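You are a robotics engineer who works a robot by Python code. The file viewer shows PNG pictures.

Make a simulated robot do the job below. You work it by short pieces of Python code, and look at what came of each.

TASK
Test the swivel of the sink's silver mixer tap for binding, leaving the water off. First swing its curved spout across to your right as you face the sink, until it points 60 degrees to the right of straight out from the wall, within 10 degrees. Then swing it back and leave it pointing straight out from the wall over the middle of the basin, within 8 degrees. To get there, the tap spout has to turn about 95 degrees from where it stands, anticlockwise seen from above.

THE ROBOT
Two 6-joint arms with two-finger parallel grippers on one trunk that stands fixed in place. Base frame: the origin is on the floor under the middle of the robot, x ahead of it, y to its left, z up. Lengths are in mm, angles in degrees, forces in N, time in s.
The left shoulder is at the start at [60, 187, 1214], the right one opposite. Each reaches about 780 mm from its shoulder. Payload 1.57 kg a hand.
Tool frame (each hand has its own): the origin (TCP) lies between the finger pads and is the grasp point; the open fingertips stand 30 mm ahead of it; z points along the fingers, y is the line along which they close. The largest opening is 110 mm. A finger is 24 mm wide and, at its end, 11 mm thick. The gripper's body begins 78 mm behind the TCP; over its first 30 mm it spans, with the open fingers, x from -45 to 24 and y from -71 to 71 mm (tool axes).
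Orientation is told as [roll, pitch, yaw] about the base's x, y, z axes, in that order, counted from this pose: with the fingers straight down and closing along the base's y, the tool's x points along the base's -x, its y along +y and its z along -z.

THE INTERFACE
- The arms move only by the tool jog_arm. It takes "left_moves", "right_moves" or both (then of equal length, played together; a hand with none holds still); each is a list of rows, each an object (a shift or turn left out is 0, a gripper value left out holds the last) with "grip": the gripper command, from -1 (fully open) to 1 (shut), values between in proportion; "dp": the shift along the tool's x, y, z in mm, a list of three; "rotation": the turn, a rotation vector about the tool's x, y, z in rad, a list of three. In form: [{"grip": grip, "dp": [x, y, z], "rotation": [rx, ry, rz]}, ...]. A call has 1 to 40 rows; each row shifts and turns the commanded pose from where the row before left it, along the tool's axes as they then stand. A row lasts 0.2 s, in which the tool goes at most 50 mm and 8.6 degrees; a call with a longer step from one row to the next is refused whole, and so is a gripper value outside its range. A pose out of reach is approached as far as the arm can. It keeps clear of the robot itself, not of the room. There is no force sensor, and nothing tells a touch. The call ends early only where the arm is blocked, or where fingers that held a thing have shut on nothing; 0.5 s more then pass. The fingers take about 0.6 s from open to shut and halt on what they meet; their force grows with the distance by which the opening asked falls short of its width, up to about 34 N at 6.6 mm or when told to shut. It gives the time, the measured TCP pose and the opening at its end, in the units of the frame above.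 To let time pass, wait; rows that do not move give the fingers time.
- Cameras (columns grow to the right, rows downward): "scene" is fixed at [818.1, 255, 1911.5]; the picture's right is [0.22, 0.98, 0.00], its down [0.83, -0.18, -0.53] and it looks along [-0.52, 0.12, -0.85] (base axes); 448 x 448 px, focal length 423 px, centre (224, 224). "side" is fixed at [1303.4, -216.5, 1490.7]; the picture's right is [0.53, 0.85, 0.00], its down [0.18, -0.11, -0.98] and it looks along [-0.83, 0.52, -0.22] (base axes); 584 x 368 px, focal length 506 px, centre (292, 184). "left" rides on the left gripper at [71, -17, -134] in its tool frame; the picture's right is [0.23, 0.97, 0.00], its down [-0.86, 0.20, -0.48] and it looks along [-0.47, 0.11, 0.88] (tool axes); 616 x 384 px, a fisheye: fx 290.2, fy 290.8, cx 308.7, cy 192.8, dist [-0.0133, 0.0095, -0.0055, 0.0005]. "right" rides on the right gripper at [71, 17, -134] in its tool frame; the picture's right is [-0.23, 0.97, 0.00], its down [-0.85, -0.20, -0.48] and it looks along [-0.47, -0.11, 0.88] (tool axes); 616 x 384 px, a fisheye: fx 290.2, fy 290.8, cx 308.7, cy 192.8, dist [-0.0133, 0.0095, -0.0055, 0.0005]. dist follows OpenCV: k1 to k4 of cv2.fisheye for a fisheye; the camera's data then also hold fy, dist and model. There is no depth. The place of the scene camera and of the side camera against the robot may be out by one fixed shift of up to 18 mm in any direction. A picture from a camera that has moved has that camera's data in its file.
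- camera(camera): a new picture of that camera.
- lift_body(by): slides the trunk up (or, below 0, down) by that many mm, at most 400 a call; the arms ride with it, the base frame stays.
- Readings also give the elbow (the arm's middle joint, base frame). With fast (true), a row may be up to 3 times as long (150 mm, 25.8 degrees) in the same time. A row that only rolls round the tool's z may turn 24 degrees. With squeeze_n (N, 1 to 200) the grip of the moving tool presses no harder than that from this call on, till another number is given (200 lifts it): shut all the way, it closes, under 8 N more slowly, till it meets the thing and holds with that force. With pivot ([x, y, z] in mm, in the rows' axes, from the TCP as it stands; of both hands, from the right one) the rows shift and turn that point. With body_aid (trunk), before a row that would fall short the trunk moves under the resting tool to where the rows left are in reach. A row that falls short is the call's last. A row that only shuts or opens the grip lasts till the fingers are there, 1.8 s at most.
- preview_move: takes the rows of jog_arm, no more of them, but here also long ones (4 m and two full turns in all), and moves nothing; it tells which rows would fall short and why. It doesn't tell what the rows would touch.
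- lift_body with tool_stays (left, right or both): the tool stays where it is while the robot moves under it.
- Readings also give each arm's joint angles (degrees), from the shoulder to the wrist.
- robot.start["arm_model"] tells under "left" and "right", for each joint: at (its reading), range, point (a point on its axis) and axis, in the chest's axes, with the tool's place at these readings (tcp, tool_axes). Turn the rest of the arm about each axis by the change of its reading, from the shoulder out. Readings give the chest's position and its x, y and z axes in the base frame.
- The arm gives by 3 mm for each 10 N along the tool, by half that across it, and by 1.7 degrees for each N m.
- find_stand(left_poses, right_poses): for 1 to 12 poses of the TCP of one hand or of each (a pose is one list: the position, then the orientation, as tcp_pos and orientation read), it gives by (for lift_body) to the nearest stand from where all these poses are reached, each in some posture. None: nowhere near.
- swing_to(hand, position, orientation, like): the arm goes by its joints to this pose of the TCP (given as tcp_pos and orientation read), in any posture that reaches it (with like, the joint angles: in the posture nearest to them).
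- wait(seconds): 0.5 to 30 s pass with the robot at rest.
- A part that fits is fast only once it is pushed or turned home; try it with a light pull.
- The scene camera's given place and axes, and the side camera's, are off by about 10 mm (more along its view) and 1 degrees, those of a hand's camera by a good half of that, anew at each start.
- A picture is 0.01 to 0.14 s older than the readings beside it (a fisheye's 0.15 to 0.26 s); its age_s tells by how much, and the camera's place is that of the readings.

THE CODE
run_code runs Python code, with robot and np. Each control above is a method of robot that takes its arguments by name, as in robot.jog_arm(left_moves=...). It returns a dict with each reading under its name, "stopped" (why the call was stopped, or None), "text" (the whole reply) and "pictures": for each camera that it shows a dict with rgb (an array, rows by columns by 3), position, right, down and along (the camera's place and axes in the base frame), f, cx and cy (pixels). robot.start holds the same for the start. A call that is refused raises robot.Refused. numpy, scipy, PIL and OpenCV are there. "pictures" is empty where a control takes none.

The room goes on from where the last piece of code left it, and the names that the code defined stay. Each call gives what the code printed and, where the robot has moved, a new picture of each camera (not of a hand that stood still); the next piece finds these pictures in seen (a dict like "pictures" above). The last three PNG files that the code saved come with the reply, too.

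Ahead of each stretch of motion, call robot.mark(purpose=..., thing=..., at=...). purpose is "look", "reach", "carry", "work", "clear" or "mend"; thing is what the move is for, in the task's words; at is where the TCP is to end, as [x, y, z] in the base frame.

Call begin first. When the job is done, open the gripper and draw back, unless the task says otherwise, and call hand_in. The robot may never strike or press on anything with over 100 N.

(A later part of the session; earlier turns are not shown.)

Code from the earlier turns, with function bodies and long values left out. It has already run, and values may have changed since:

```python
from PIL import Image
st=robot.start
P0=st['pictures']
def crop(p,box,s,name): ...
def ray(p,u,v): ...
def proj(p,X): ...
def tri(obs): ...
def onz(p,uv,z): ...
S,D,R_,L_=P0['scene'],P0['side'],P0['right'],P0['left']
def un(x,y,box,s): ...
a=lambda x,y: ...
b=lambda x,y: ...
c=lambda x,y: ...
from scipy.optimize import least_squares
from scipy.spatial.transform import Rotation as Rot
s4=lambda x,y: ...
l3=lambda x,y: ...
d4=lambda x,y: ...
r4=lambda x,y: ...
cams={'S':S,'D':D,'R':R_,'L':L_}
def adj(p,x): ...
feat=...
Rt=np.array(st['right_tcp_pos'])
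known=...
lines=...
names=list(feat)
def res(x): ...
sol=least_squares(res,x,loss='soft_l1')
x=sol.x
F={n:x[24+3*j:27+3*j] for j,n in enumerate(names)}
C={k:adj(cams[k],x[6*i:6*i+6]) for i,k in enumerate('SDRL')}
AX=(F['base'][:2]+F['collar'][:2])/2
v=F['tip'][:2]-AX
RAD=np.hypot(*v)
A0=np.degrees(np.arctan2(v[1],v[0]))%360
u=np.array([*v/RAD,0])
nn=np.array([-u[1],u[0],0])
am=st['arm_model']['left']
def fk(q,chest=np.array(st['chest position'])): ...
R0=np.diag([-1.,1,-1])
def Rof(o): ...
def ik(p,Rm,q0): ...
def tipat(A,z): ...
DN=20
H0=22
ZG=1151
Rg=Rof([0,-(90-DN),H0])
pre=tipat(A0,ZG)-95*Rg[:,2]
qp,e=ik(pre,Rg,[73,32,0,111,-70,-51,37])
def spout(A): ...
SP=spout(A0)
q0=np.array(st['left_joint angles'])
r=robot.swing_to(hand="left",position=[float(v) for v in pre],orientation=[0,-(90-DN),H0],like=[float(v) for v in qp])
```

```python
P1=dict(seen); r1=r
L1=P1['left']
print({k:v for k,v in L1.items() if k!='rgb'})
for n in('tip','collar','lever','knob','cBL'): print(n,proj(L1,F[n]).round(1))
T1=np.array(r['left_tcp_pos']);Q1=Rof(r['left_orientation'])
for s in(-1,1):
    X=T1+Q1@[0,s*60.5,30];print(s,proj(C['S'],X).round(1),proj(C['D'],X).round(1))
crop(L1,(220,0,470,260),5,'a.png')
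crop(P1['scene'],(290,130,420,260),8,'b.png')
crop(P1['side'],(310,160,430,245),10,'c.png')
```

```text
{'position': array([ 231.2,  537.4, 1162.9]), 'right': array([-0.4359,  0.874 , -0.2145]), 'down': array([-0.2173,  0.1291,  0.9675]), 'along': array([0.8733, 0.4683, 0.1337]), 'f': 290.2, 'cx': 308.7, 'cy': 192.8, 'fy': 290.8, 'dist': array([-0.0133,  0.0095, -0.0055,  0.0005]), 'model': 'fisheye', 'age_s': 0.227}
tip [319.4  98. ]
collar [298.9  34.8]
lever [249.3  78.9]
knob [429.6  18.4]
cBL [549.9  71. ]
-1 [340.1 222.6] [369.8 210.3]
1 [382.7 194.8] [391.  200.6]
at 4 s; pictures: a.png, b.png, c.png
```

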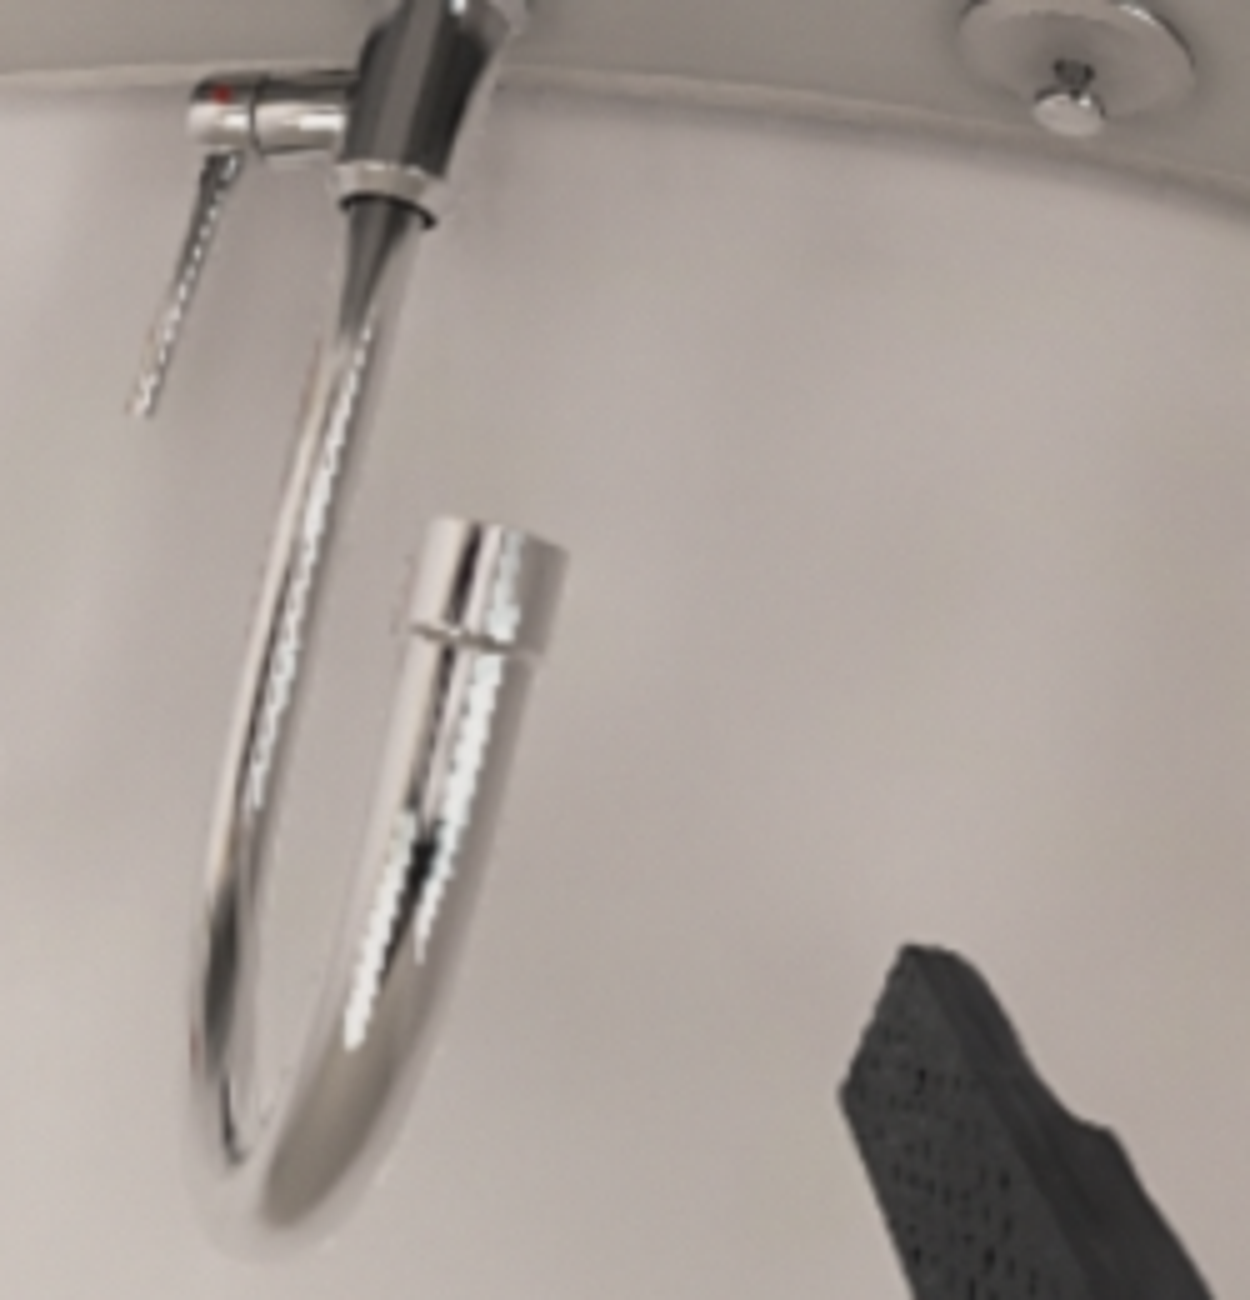

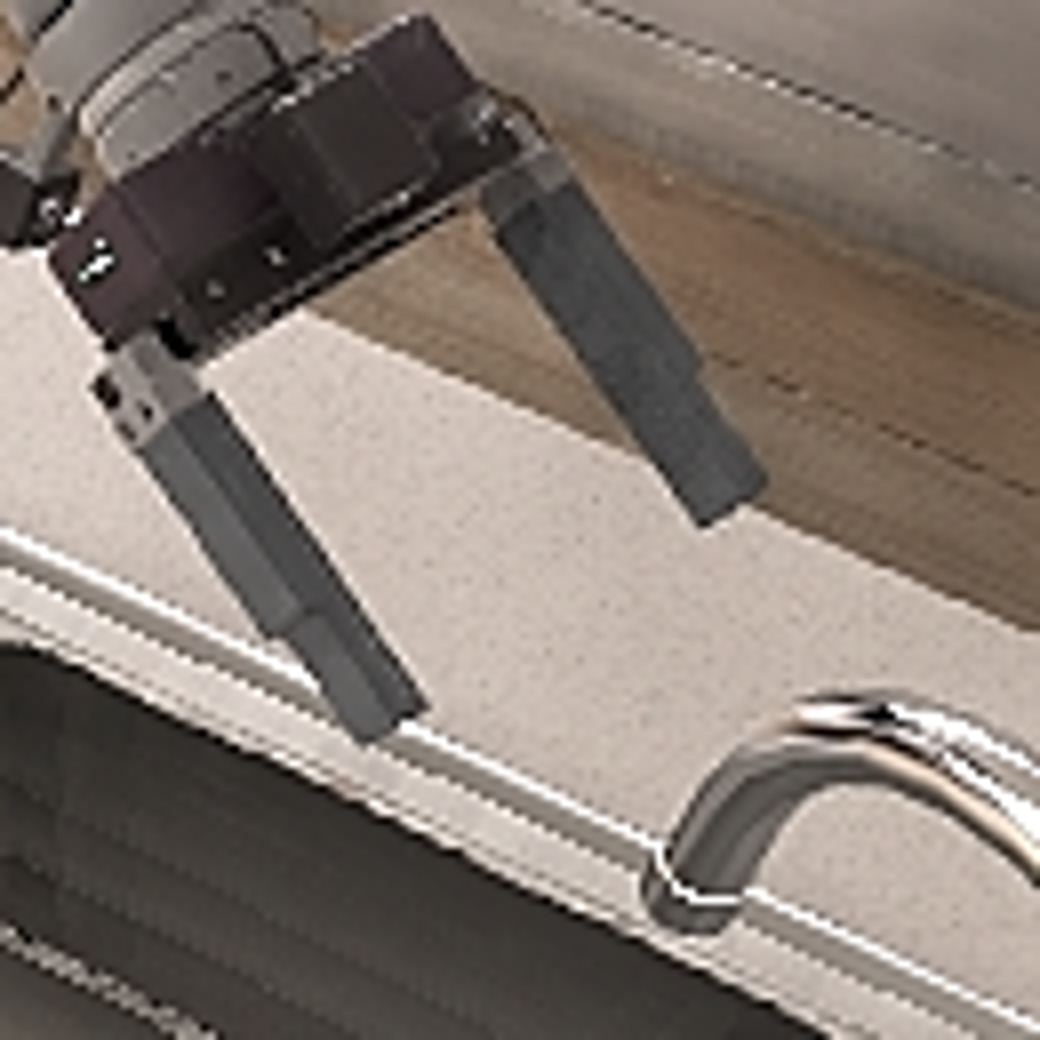

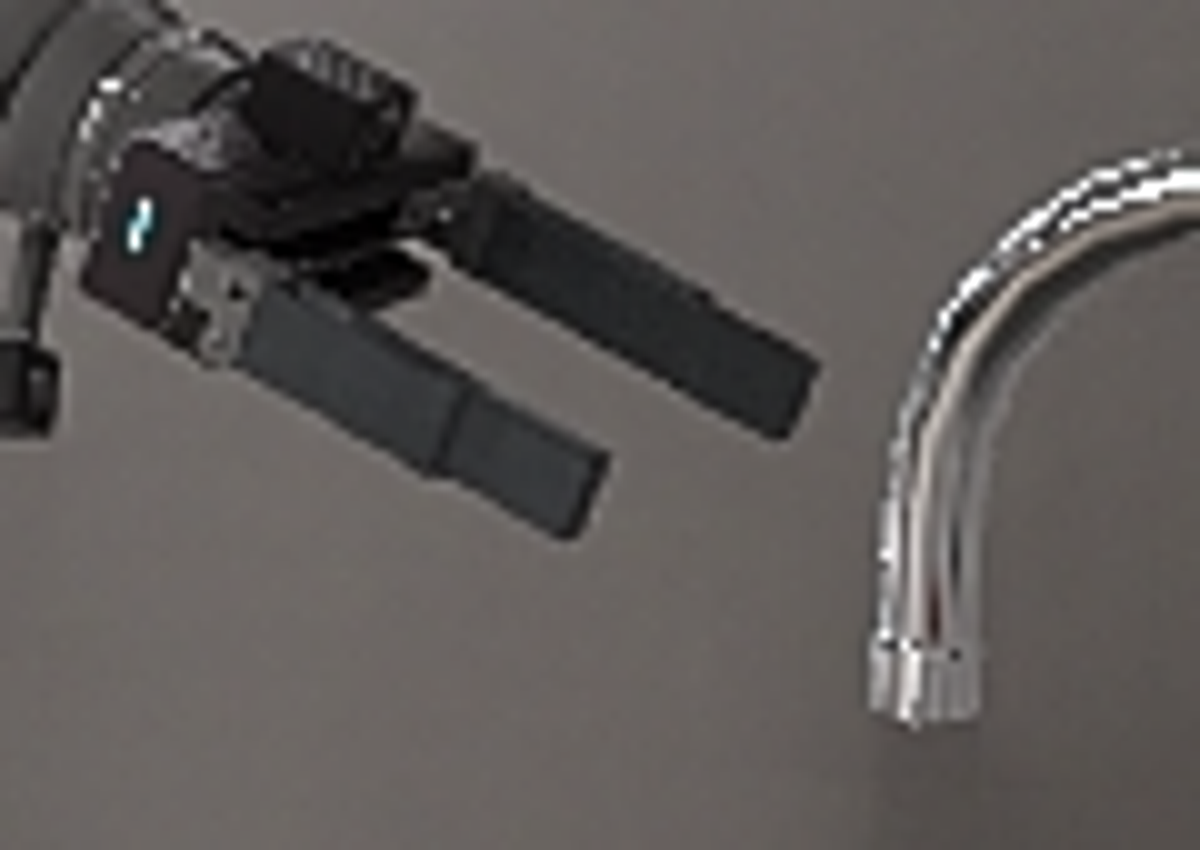

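```python
l5=lambda x,y:un(x,y,(220,0),5)
feat['tip']['M']=l5(500,538);feat['collar']['M']=l5(388,208);feat['lever']['M']=l5(140,410);feat['knob']['M']=l5(1069,112)
feat['tip']['D']=(402.4,231.3);feat['tip']['S']=un(686,890,(290,130),8)
feat['aer']={'M':l5(478,640),'D':(402.5,224.5),'S':un(704,862,(290,130),8)}
known+= [('S',T1+Q1@[0,-60.5,30],(338.5,219.4)),('S',T1+Q1@[0,60.5,30],(381.6,192.1)),('D',T1+Q1@[0,-60.5,30],(368.5,209.7)),('D',T1+Q1@[0,60.5,30],(389.7,200.2))]
def basis(p): return np.array([p['right'],p['down'],p['along']]).T
def adjL(p,xx):
    M=basis(p)@basis(L_).T
    return adj(p,np.r_[M@xx[:3],M@xx[3:]])
names=list(feat)
def res(x):
    C={k:adj(cams[k],x[6*i:6*i+6]) for i,k in enumerate('SDRL')}; C['M']=adjL(L1,x[18:24])
    r=[]
    for i,k in enumerate('SDRL'):
        sp,sr=(12,0.8) if k in 'SD' else (3.5,0.4)
        r+=list(x[6*i:6*i+3]/sp)+list(x[6*i+3:6*i+6]/sr)
    G={n:x[24+3*j:27+3*j] for j,n in enumerate(names)}
    for n in names:
        for k,uv in feat[n].items(): r+=list((proj(C[k],G[n])-uv)/0.8)
    for k,X,uv in known: r+=list((proj(C[k],X)-uv)/0.8)
    r+=list((G['tip']-G['aer'])[:2]/1)+list((G['base']-G['collar'])[:2]/1)
    h,th,o0,o1=x[-4:]; n=np.array([np.cos(np.radians(th)),np.sin(np.radians(th)),0]); t=np.array([-n[1],n[0],0])
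    for nm,(w,pts) in lines.items():
        for k,uv in pts:
            X=onz(C[k],uv,h); r.append(((X@n-o0) if w==0 else (X@t-o1))/3)
    return np.array(r)
sol=least_squares(res,np.r_[x[:-4],F['tip']+[0,0,18],x[-4:]],loss='soft_l1');x2=sol.x
F={n:x2[24+3*j:27+3*j] for j,n in enumerate(names)}
C={k:adj(cams[k],x2[6*i:6*i+6]) for i,k in enumerate('SDRL')}
print(sol.cost,x2[:24].reshape(4,6).round(2),{n:F[n].round(1) for n in('tip','aer','base','collar','lever','drain')},x2[-4:],np.abs(res(x2)).max())
AX=(F['base'][:2]+F['collar'][:2])/2
v=(F['tip']+F['aer'])[:2]/2-AX; RAD=np.hypot(*v); A0=np.degrees(np.arctan2(v[1],v[0]))%360; OUT=180+x2[-3]; print(AX,RAD,A0,OUT)
print('in tool',Q1.T@(tipat(A0,F['aer'][2]+17)-T1))
def rows_for(p,Q,poses,grips=None):
    rows=[]
    for i,(p2,Q2) in enumerate(poses):
        row={'dp':[float(v) for v in Q.T@(p2-p)],'rotation':[float(v) for v in Rot.from_matrix(Q.T@Q2).as_rotvec()]}
        if grips is not None and grips[i] is not None: row['grip']=float(grips[i])
        rows.append(row);p,Q=p2,Q2
    return rows
ZG=F['aer'][2]+17
def pose(A): return tipat(A,ZG),Rof([0,-(90-DN),22+(A-A0)/95*38])
print(robot.preview_move(left_moves=rows_for(T1,Q1,[pose(A) for A in np.linspace(A0,OUT+61,25)]))['text'])
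```

```text
23.17421982370609 [[-7.200e-01 -1.265e+01 -1.196e+01 -7.400e-01  5.700e-01 -2.300e-01]
 [ 1.045e+01 -1.717e+01 -1.420e+00  1.400e-01  5.900e-01 -5.800e-01]
 [-1.180e+00 -5.580e+00  5.240e+00  4.000e-02  1.000e-02 -1.900e-01]
 [-5.840e+00 -5.900e-01 -6.170e+00 -2.300e-01  1.000e-02 -1.000e-02]] {'tip': array([ 447.7,  644.5, 1116.6]), 'aer': array([ 447.7,  644.6, 1134. ]), 'base': array([634.8, 676.4, 915.5]), 'collar': array([635.1, 676.4, 990.5]), 'lever': array([ 681.8,  630.2, 1066.4]), 'drain': array([489.7, 531.8, 740. ])} [910.5999133   44.92526898 378.24001094 452.19196911] 2.5317054043092924
[634.95249967 676.44439218] 189.98203457633045 189.67021466811852 224.9252689813821
in tool [-1.23889191e-02  1.41867045e+00  9.65228179e+01]
every row is in reach
at 4 s; pictures: scene, side
```

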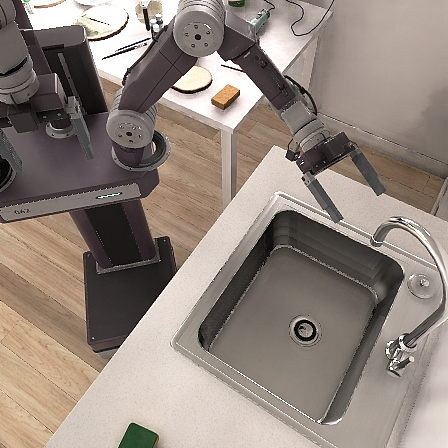

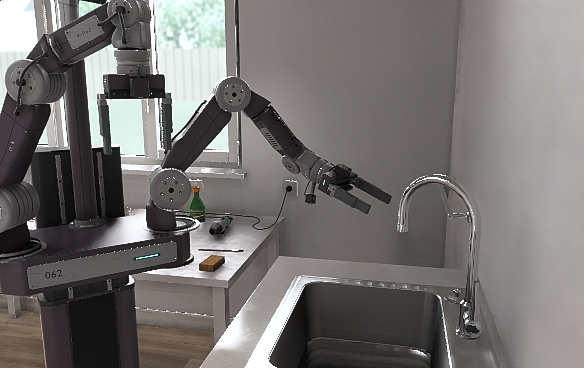

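```python
pg,Qg=pose(A0)
fr=[0.15,0.42,0.70,0.90,1.0]
dR=Rot.from_matrix(Q1.T@Qg).as_rotvec()
poses=[(T1+(pg-T1)*f,Q1@Rot.from_rotvec(dR*f).as_matrix()) for f in fr]
rows=rows_for(T1,Q1,poses,[-0.8,-0.5,-0.25,-0.05,0.1])+[{'grip':1.0}]
robot.mark(purpose="reach",thing="tap spout",at=[float(v) for v in pg.round(0)])
r=robot.jog_arm(left_moves=rows,squeeze_n=12)
print(r['text'],pg)
```

```text
time: 10.2
left_tcp_pos: [447.7, 644.7, 1149.9]
left_orientation: [0.0, -70.3, 22.0]
left_finger_gap: 22.6
left_joint angles: [64.8, 42.8, 0.0, 95.9, -65.1, -45.0, 39.4]
left_elbow: [151.9, 384.4, 1399.4]
right_tcp_pos: [275.9, 54.8, 1369.0]
right_orientation: [-0.1, 0.1, 0.0]
right_finger_gap: 109.9
right_joint angles: [-48.1, 15.2, 0.0, 50.9, 0.0, 113.9, 48.1]
right_elbow: [131.0, -107.2, 1480.8]
left joints allow a turn about the tool's z of: [210.0, -130.0]
trunk travel left (down, up): [-742.0, 248.0]
chest position: [1.3, 1.6, 1213.9]
chest axes: [[1.0, -0.0001, -0.0008], [0.0001, 1.0, -0.0018], [0.0008, 0.0018, 1.0]] [ 447.66993398  644.53179196 1150.98096485]
at 10 s; pictures: scene, left, side
```

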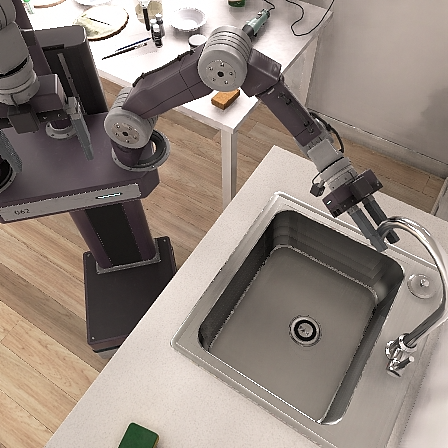

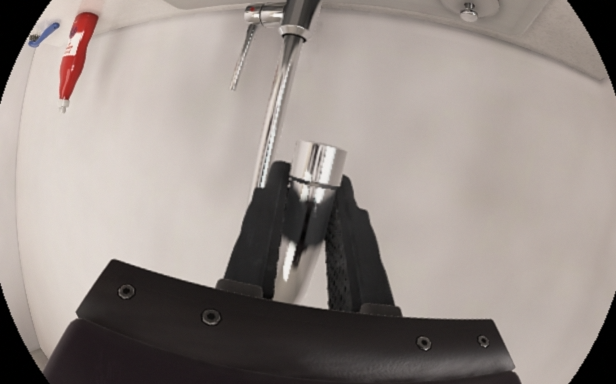

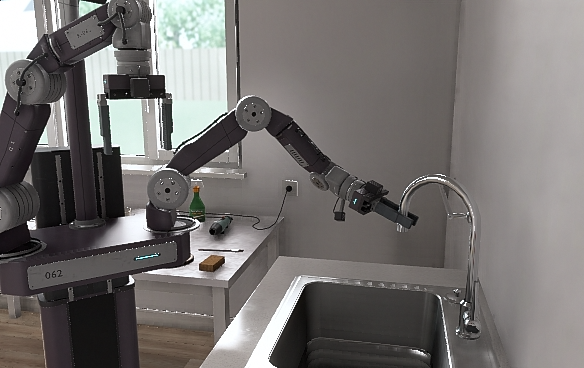

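```python
P2=dict(seen); r2=r
def ease(n,k=4):
    w=np.array([min(1,(i+.7)/k,(n-i-.3)/k) for i in range(n)]);return np.cumsum(w)/w.sum()
A1=OUT+60.5
poses=[pose(A0+(A1-A0)*f) for f in ease(26)]
robot.mark(purpose="work",thing="tap spout",at=[float(v) for v in poses[-1][0].round(0)])
r=robot.jog_arm(left_moves=rows_for(pg,Qg,poses))
print(r['text'],r['stopped'],poses[-1][0])
```

```text
time: 15.7
left_tcp_pos: [681.7, 493.0, 1149.1]
left_orientation: [0.1, -70.0, 60.5]
left_finger_gap: 22.6
left_joint angles: [11.7, 66.9, 0.0, 44.9, 97.1, -45.4, -78.8]
left_elbow: [330.3, 243.1, 1294.0]
right_tcp_pos: [274.1, 55.7, 1369.3]
right_orientation: [-0.1, 0.1, 0.0]
right_finger_gap: 109.9
right_joint angles: [-48.3, 15.4, 0.0, 50.7, -0.1, 114.0, 48.3]
right_elbow: [132.0, -104.4, 1475.4]
left joints allow a turn about the tool's z of: [90.0, -250.0]
trunk travel left (down, up): [-742.0, 248.0]
chest position: [-0.7, 0.0, 1212.7]
chest axes: [[1.0, 0.0002, 0.0004], [-0.0002, 1.0, -0.0008], [-0.0004, 0.0008, 1.0]] None [ 685.4841651   493.30585377 1150.98096485]
at 16 s; pictures: scene, left, side
```

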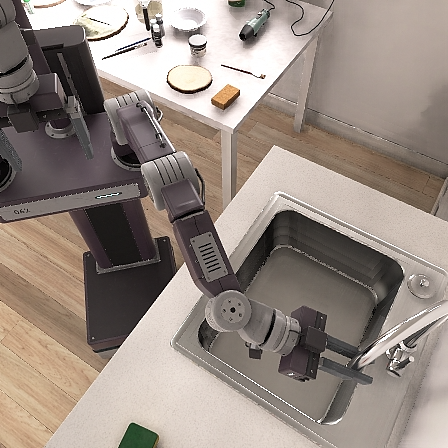

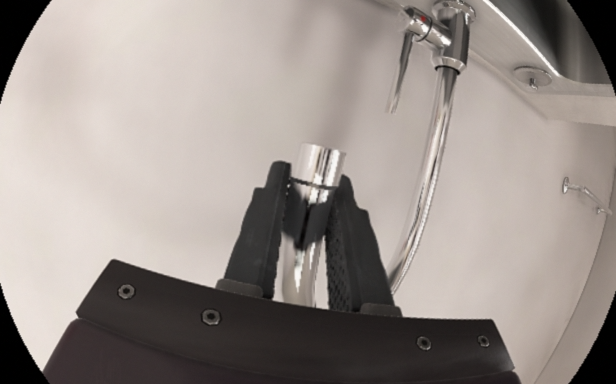

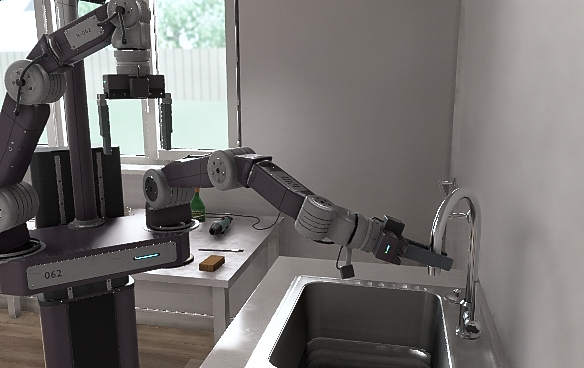

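```python
P3=dict(seen); r3=r
def ang(p): v=np.array(p)[:2]-AX; return np.degrees(np.arctan2(v[1],v[0]))%360-OUT,np.hypot(*v)
print('by TCP',ang(r['left_tcp_pos']))
from PIL import ImageDraw
def overlay(pic,cam,A,box,s,name):
    im=Image.fromarray(np.asarray(pic['rgb']).astype(np.uint8)).crop(box);im=im.resize((im.width*s,im.height*s),Image.BICUBIC);d=ImageDraw.Draw(im)
    for X in spout(A)[::2]:
        u,v=(proj(cam,X)-box[:2])*s;d.ellipse([u-2,v-2,u+2,v+2],fill='red')
    im.save(name)
overlay(P3['scene'],C['S'],OUT+60,(300,270,448,420),6,'a.png')
overlay(P3['side'],C['D'],OUT+60,(380,160,520,360),5,'b.png')
```

```text
by TCP (np.float64(59.37124420936402), np.float64(189.30708863947717))
at 16 s; pictures: a.png, b.png
```

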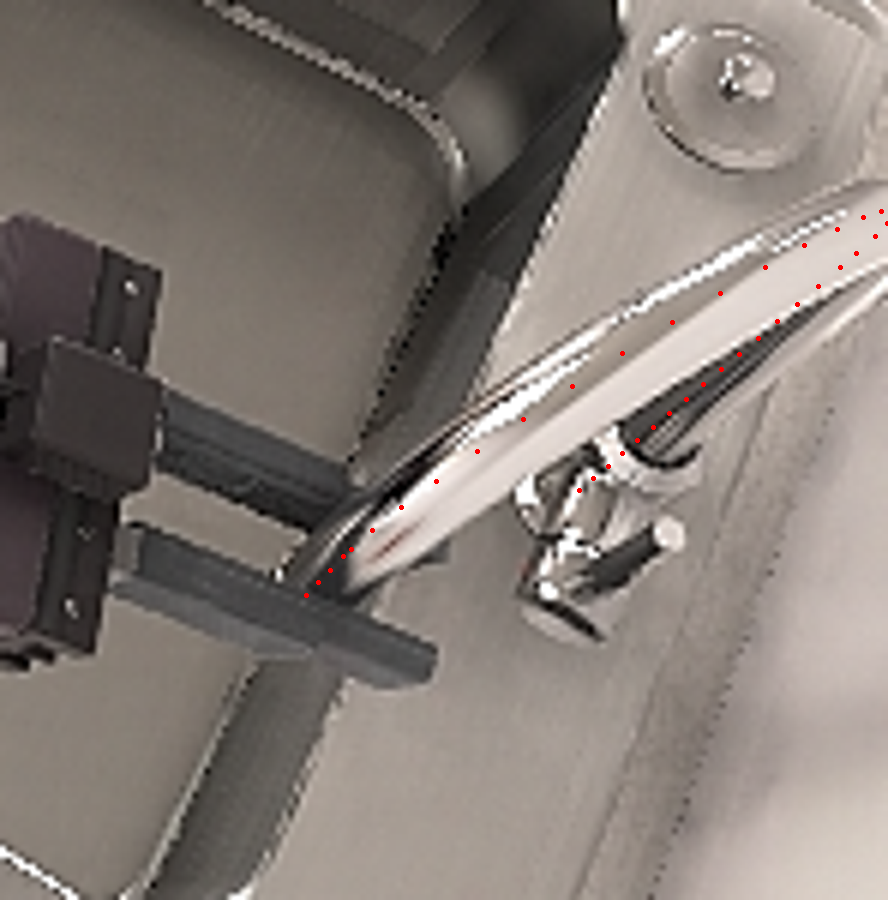

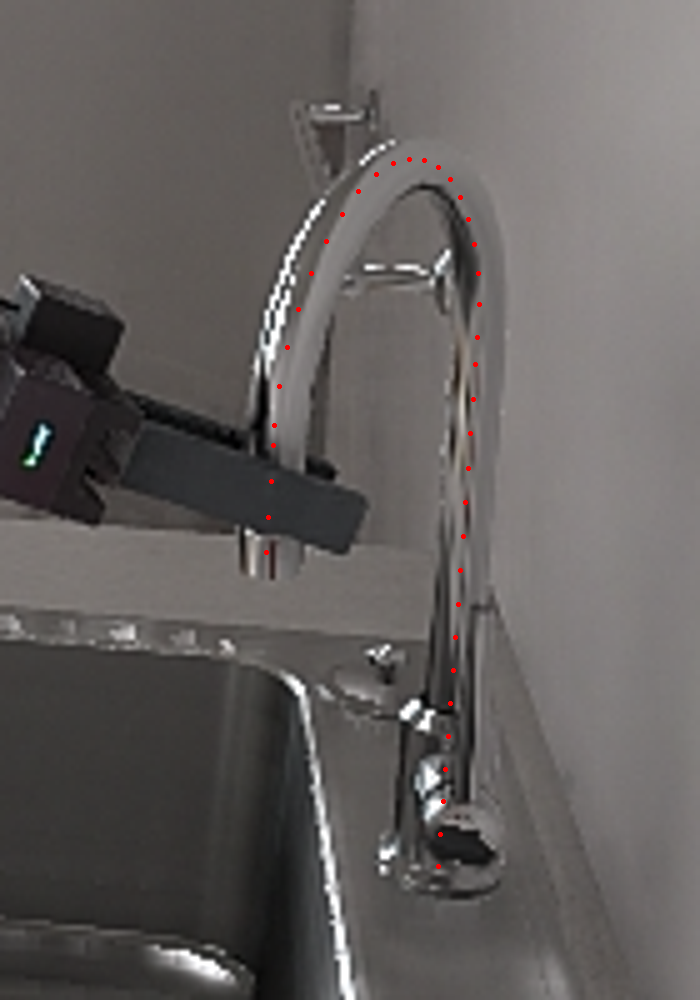

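```python
A2=OUT-0.5
poses=[pose(A1+(A2-A1)*f) for f in ease(18)]
robot.mark(purpose="work",thing="tap spout",at=[float(v) for v in poses[-1][0].round(0)])
r=robot.jog_arm(left_moves=rows_for(*pose(A1),poses))
print(r['text'],r['stopped'],poses[-1][0],ang(r['left_tcp_pos']))
```

```text
time: 19.7
left_tcp_pos: [498.3, 542.3, 1149.0]
left_orientation: [0.0, -69.9, 35.7]
left_finger_gap: 22.6
left_joint angles: [41.1, 32.7, 0.0, 117.7, -7.8, -40.5, 4.0]
left_elbow: [195.6, 305.9, 1436.9]
right_tcp_pos: [276.1, 55.4, 1369.6]
right_orientation: [-0.1, 0.1, 0.0]
right_finger_gap: 109.9
right_joint angles: [-48.2, 15.4, 0.0, 50.7, 0.0, 114.0, 48.2]
right_elbow: [132.0, -104.4, 1475.4]
left joints allow a turn about the tool's z of: [170.0, -170.0]
trunk travel left (down, up): [-742.0, 248.0]
chest position: [1.2, 1.9, 1213.5]
chest axes: [[1.0, 0.0, -0.0003], [0.0, 1.0, -0.0007], [0.0003, 0.0007, 1.0]] None [ 499.27416237  543.4610765  1150.98096485] (np.float64(-0.4559244983651638), np.float64(191.49053140467316))
at 20 s; pictures: scene, left, side
```

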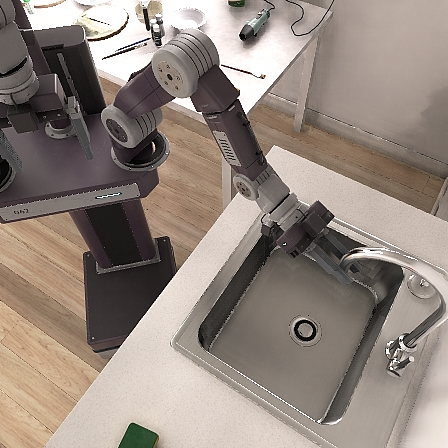

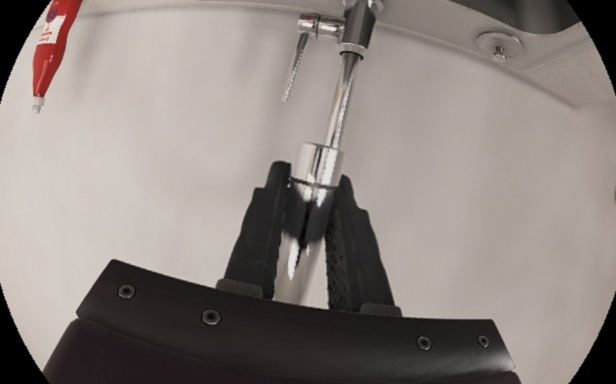

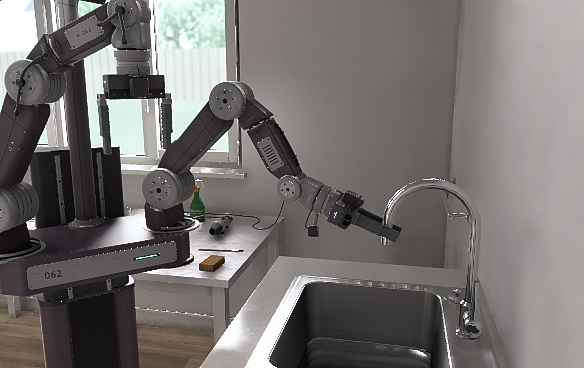

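```python
P4=dict(seen)
overlay(P4['scene'],C['S'],OUT,(300,220,448,390),6,'a.png')
pe,Qe=pose(A2);hd=22+(A2-A0)/95*38
fr=ease(6,2)
back=[(pe-Qe[:,2]*135*f+np.array([0,0,25])*f*f,Rof([0,-(90-DN-8*f*f),hd])) for f in fr]
q=r['left_joint angles']
for p,Q in back:
    q,e=ik(p,Q,q);print(p.round(0),q.round(0),round(e,1))
rows=[{'grip':-1.0}]+rows_for(pe,Qe,back)
print(robot.preview_move(left_moves=rows)['text'])
```

```text
[ 491.  538. 1155.] [ 41.  31.   0. 120.  -8. -41.   4.] 0.0
[ 471.  523. 1165.] [ 42.  26.   0. 125.  -8. -41.   4.] 0.0
[ 448.  506. 1180.] [ 42.  19.   0. 131.  -9. -39.   5.] 0.0
[ 425.  489. 1198.] [ 43.  11.   0. 136. -12. -33.   7.] 0.0
[ 405.  475. 1215.] [ 43.   3.   0. 138. -16. -25.  12.] 0.0
[ 397.  469. 1222.] [ 44.  -0.   0. 138. -20. -21.  15.] 0.0
every row is in reach
at 20 s; pictures: scene, side, a.png
```

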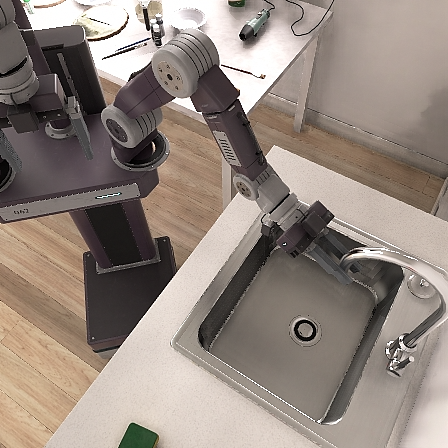

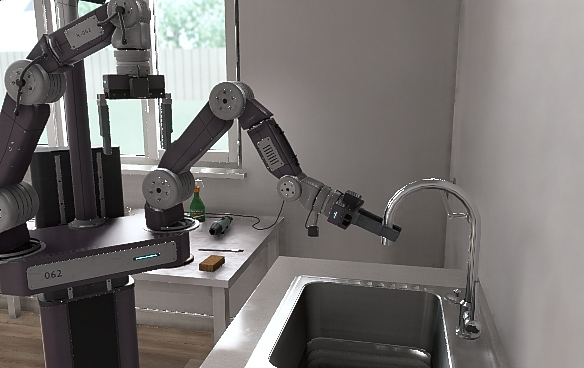

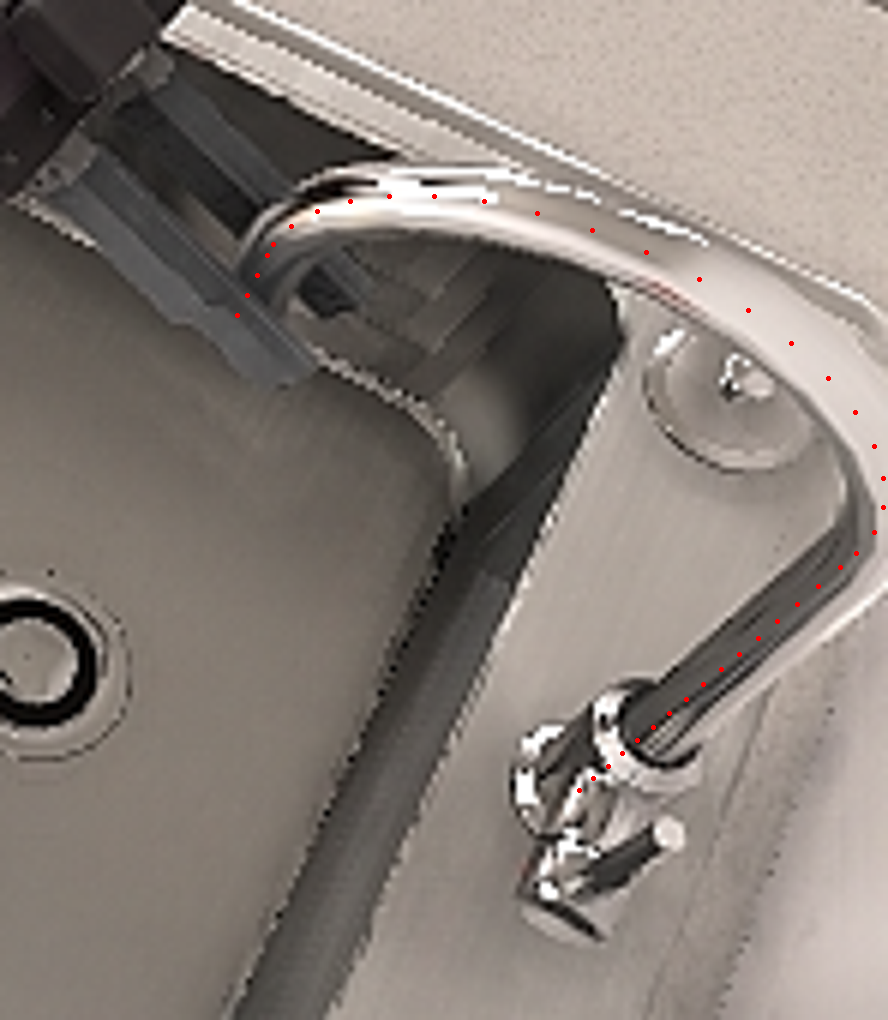

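```python
back=[(pe-Qe[:,2]*140*f+np.array([0,0,20])*f*f,Qe) for f in fr]
rows=[{'grip':-1.0}]+rows_for(pe,Qe,back)
pv=robot.preview_move(left_moves=rows)['text'];print(pv)
if 'every row' in pv:
    robot.mark(purpose="clear",thing="tap spout",at=[float(v) for v in back[-1][0].round(0)])
    r=robot.jog_arm(left_moves=rows);print(r['text'],r['stopped'])
```

```text
every row is in reach
time: 22.2
left_tcp_pos: [391.1, 468.0, 1219.2]
left_orientation: [0.6, -70.1, 35.4]
left_finger_gap: 110.3
left_joint angles: [44.4, 2.2, 0.0, 146.0, -12.6, -38.9, 6.8]
left_elbow: [95.3, 219.9, 1498.1]
right_tcp_pos: [276.9, 55.4, 1369.5]
right_orientation: [-0.1, 0.1, 0.0]
right_finger_gap: 109.9
right_joint angles: [-48.3, 15.4, 0.0, 50.6, -0.1, 114.0, 48.3]
right_elbow: [132.0, -104.4, 1475.4]
left joints allow a turn about the tool's z of: [180.0, -160.0]
trunk travel left (down, up): [-742.0, 248.0]
chest position: [1.2, 2.4, 1213.5]
chest axes: [[1.0, 0.0, -0.0002], [0.0, 1.0, -0.0011], [0.0002, 0.0011, 1.0]] None
at 22 s; pictures: scene, left, side
```

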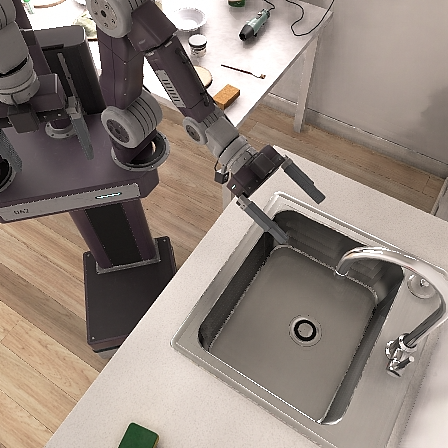

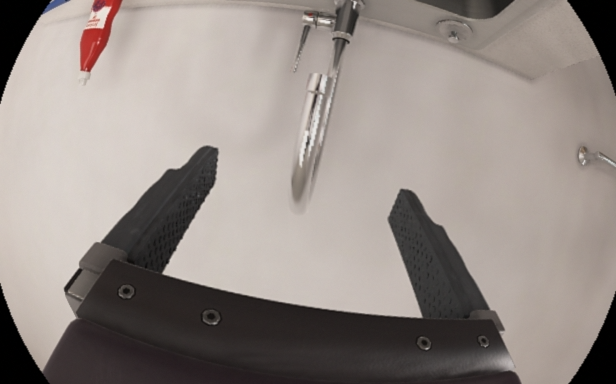

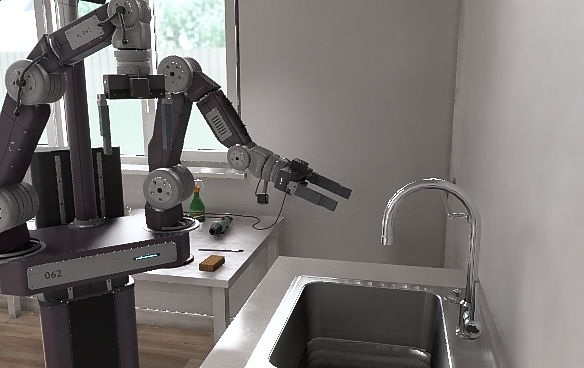

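```python
P5=dict(seen)
overlay(P5['scene'],C['S'],OUT,(300,220,448,390),5,'a.png')
X,e=tri([(C['S'],(341,271)),(C['D'],(387,243.5)),(adjL(P5['left'],x2[18:24]),(319,75))]);print(X,e,ang(X))
im=np.hstack([np.asarray(p['side']['rgb'])[270:345,445:495] for p in(P0,P5)]+[np.asarray(p['scene']['rgb'])[315:390,375:425] for p in(P0,P5)]).astype(np.uint8)
Image.fromarray(im).resize((1200,450),Image.BICUBIC).save('b.png')
```

```text
[ 497.8  545.6 1115.7] [4.1, 0.6, 4.3] (np.float64(-1.273647342388415), np.float64(189.55490795263927))
at 22 s; pictures: a.png, b.png
```

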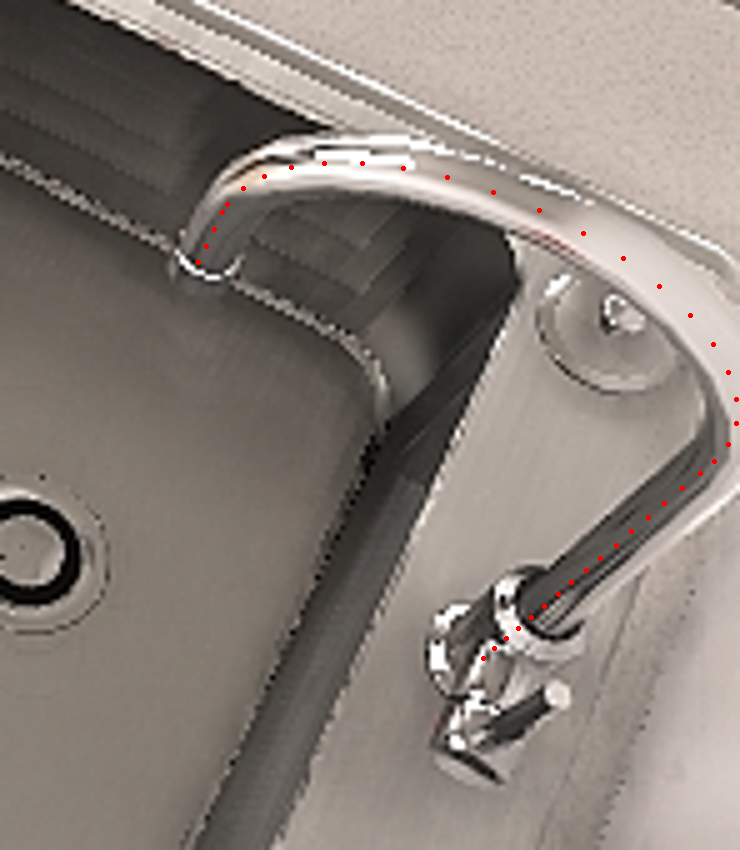

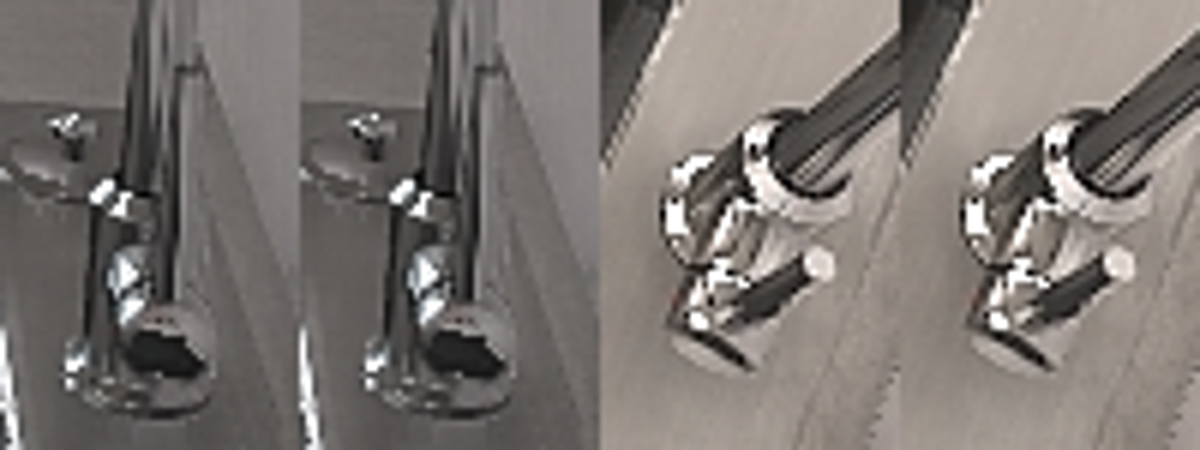

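Request:
hand_in()

```text
Handed in.
```

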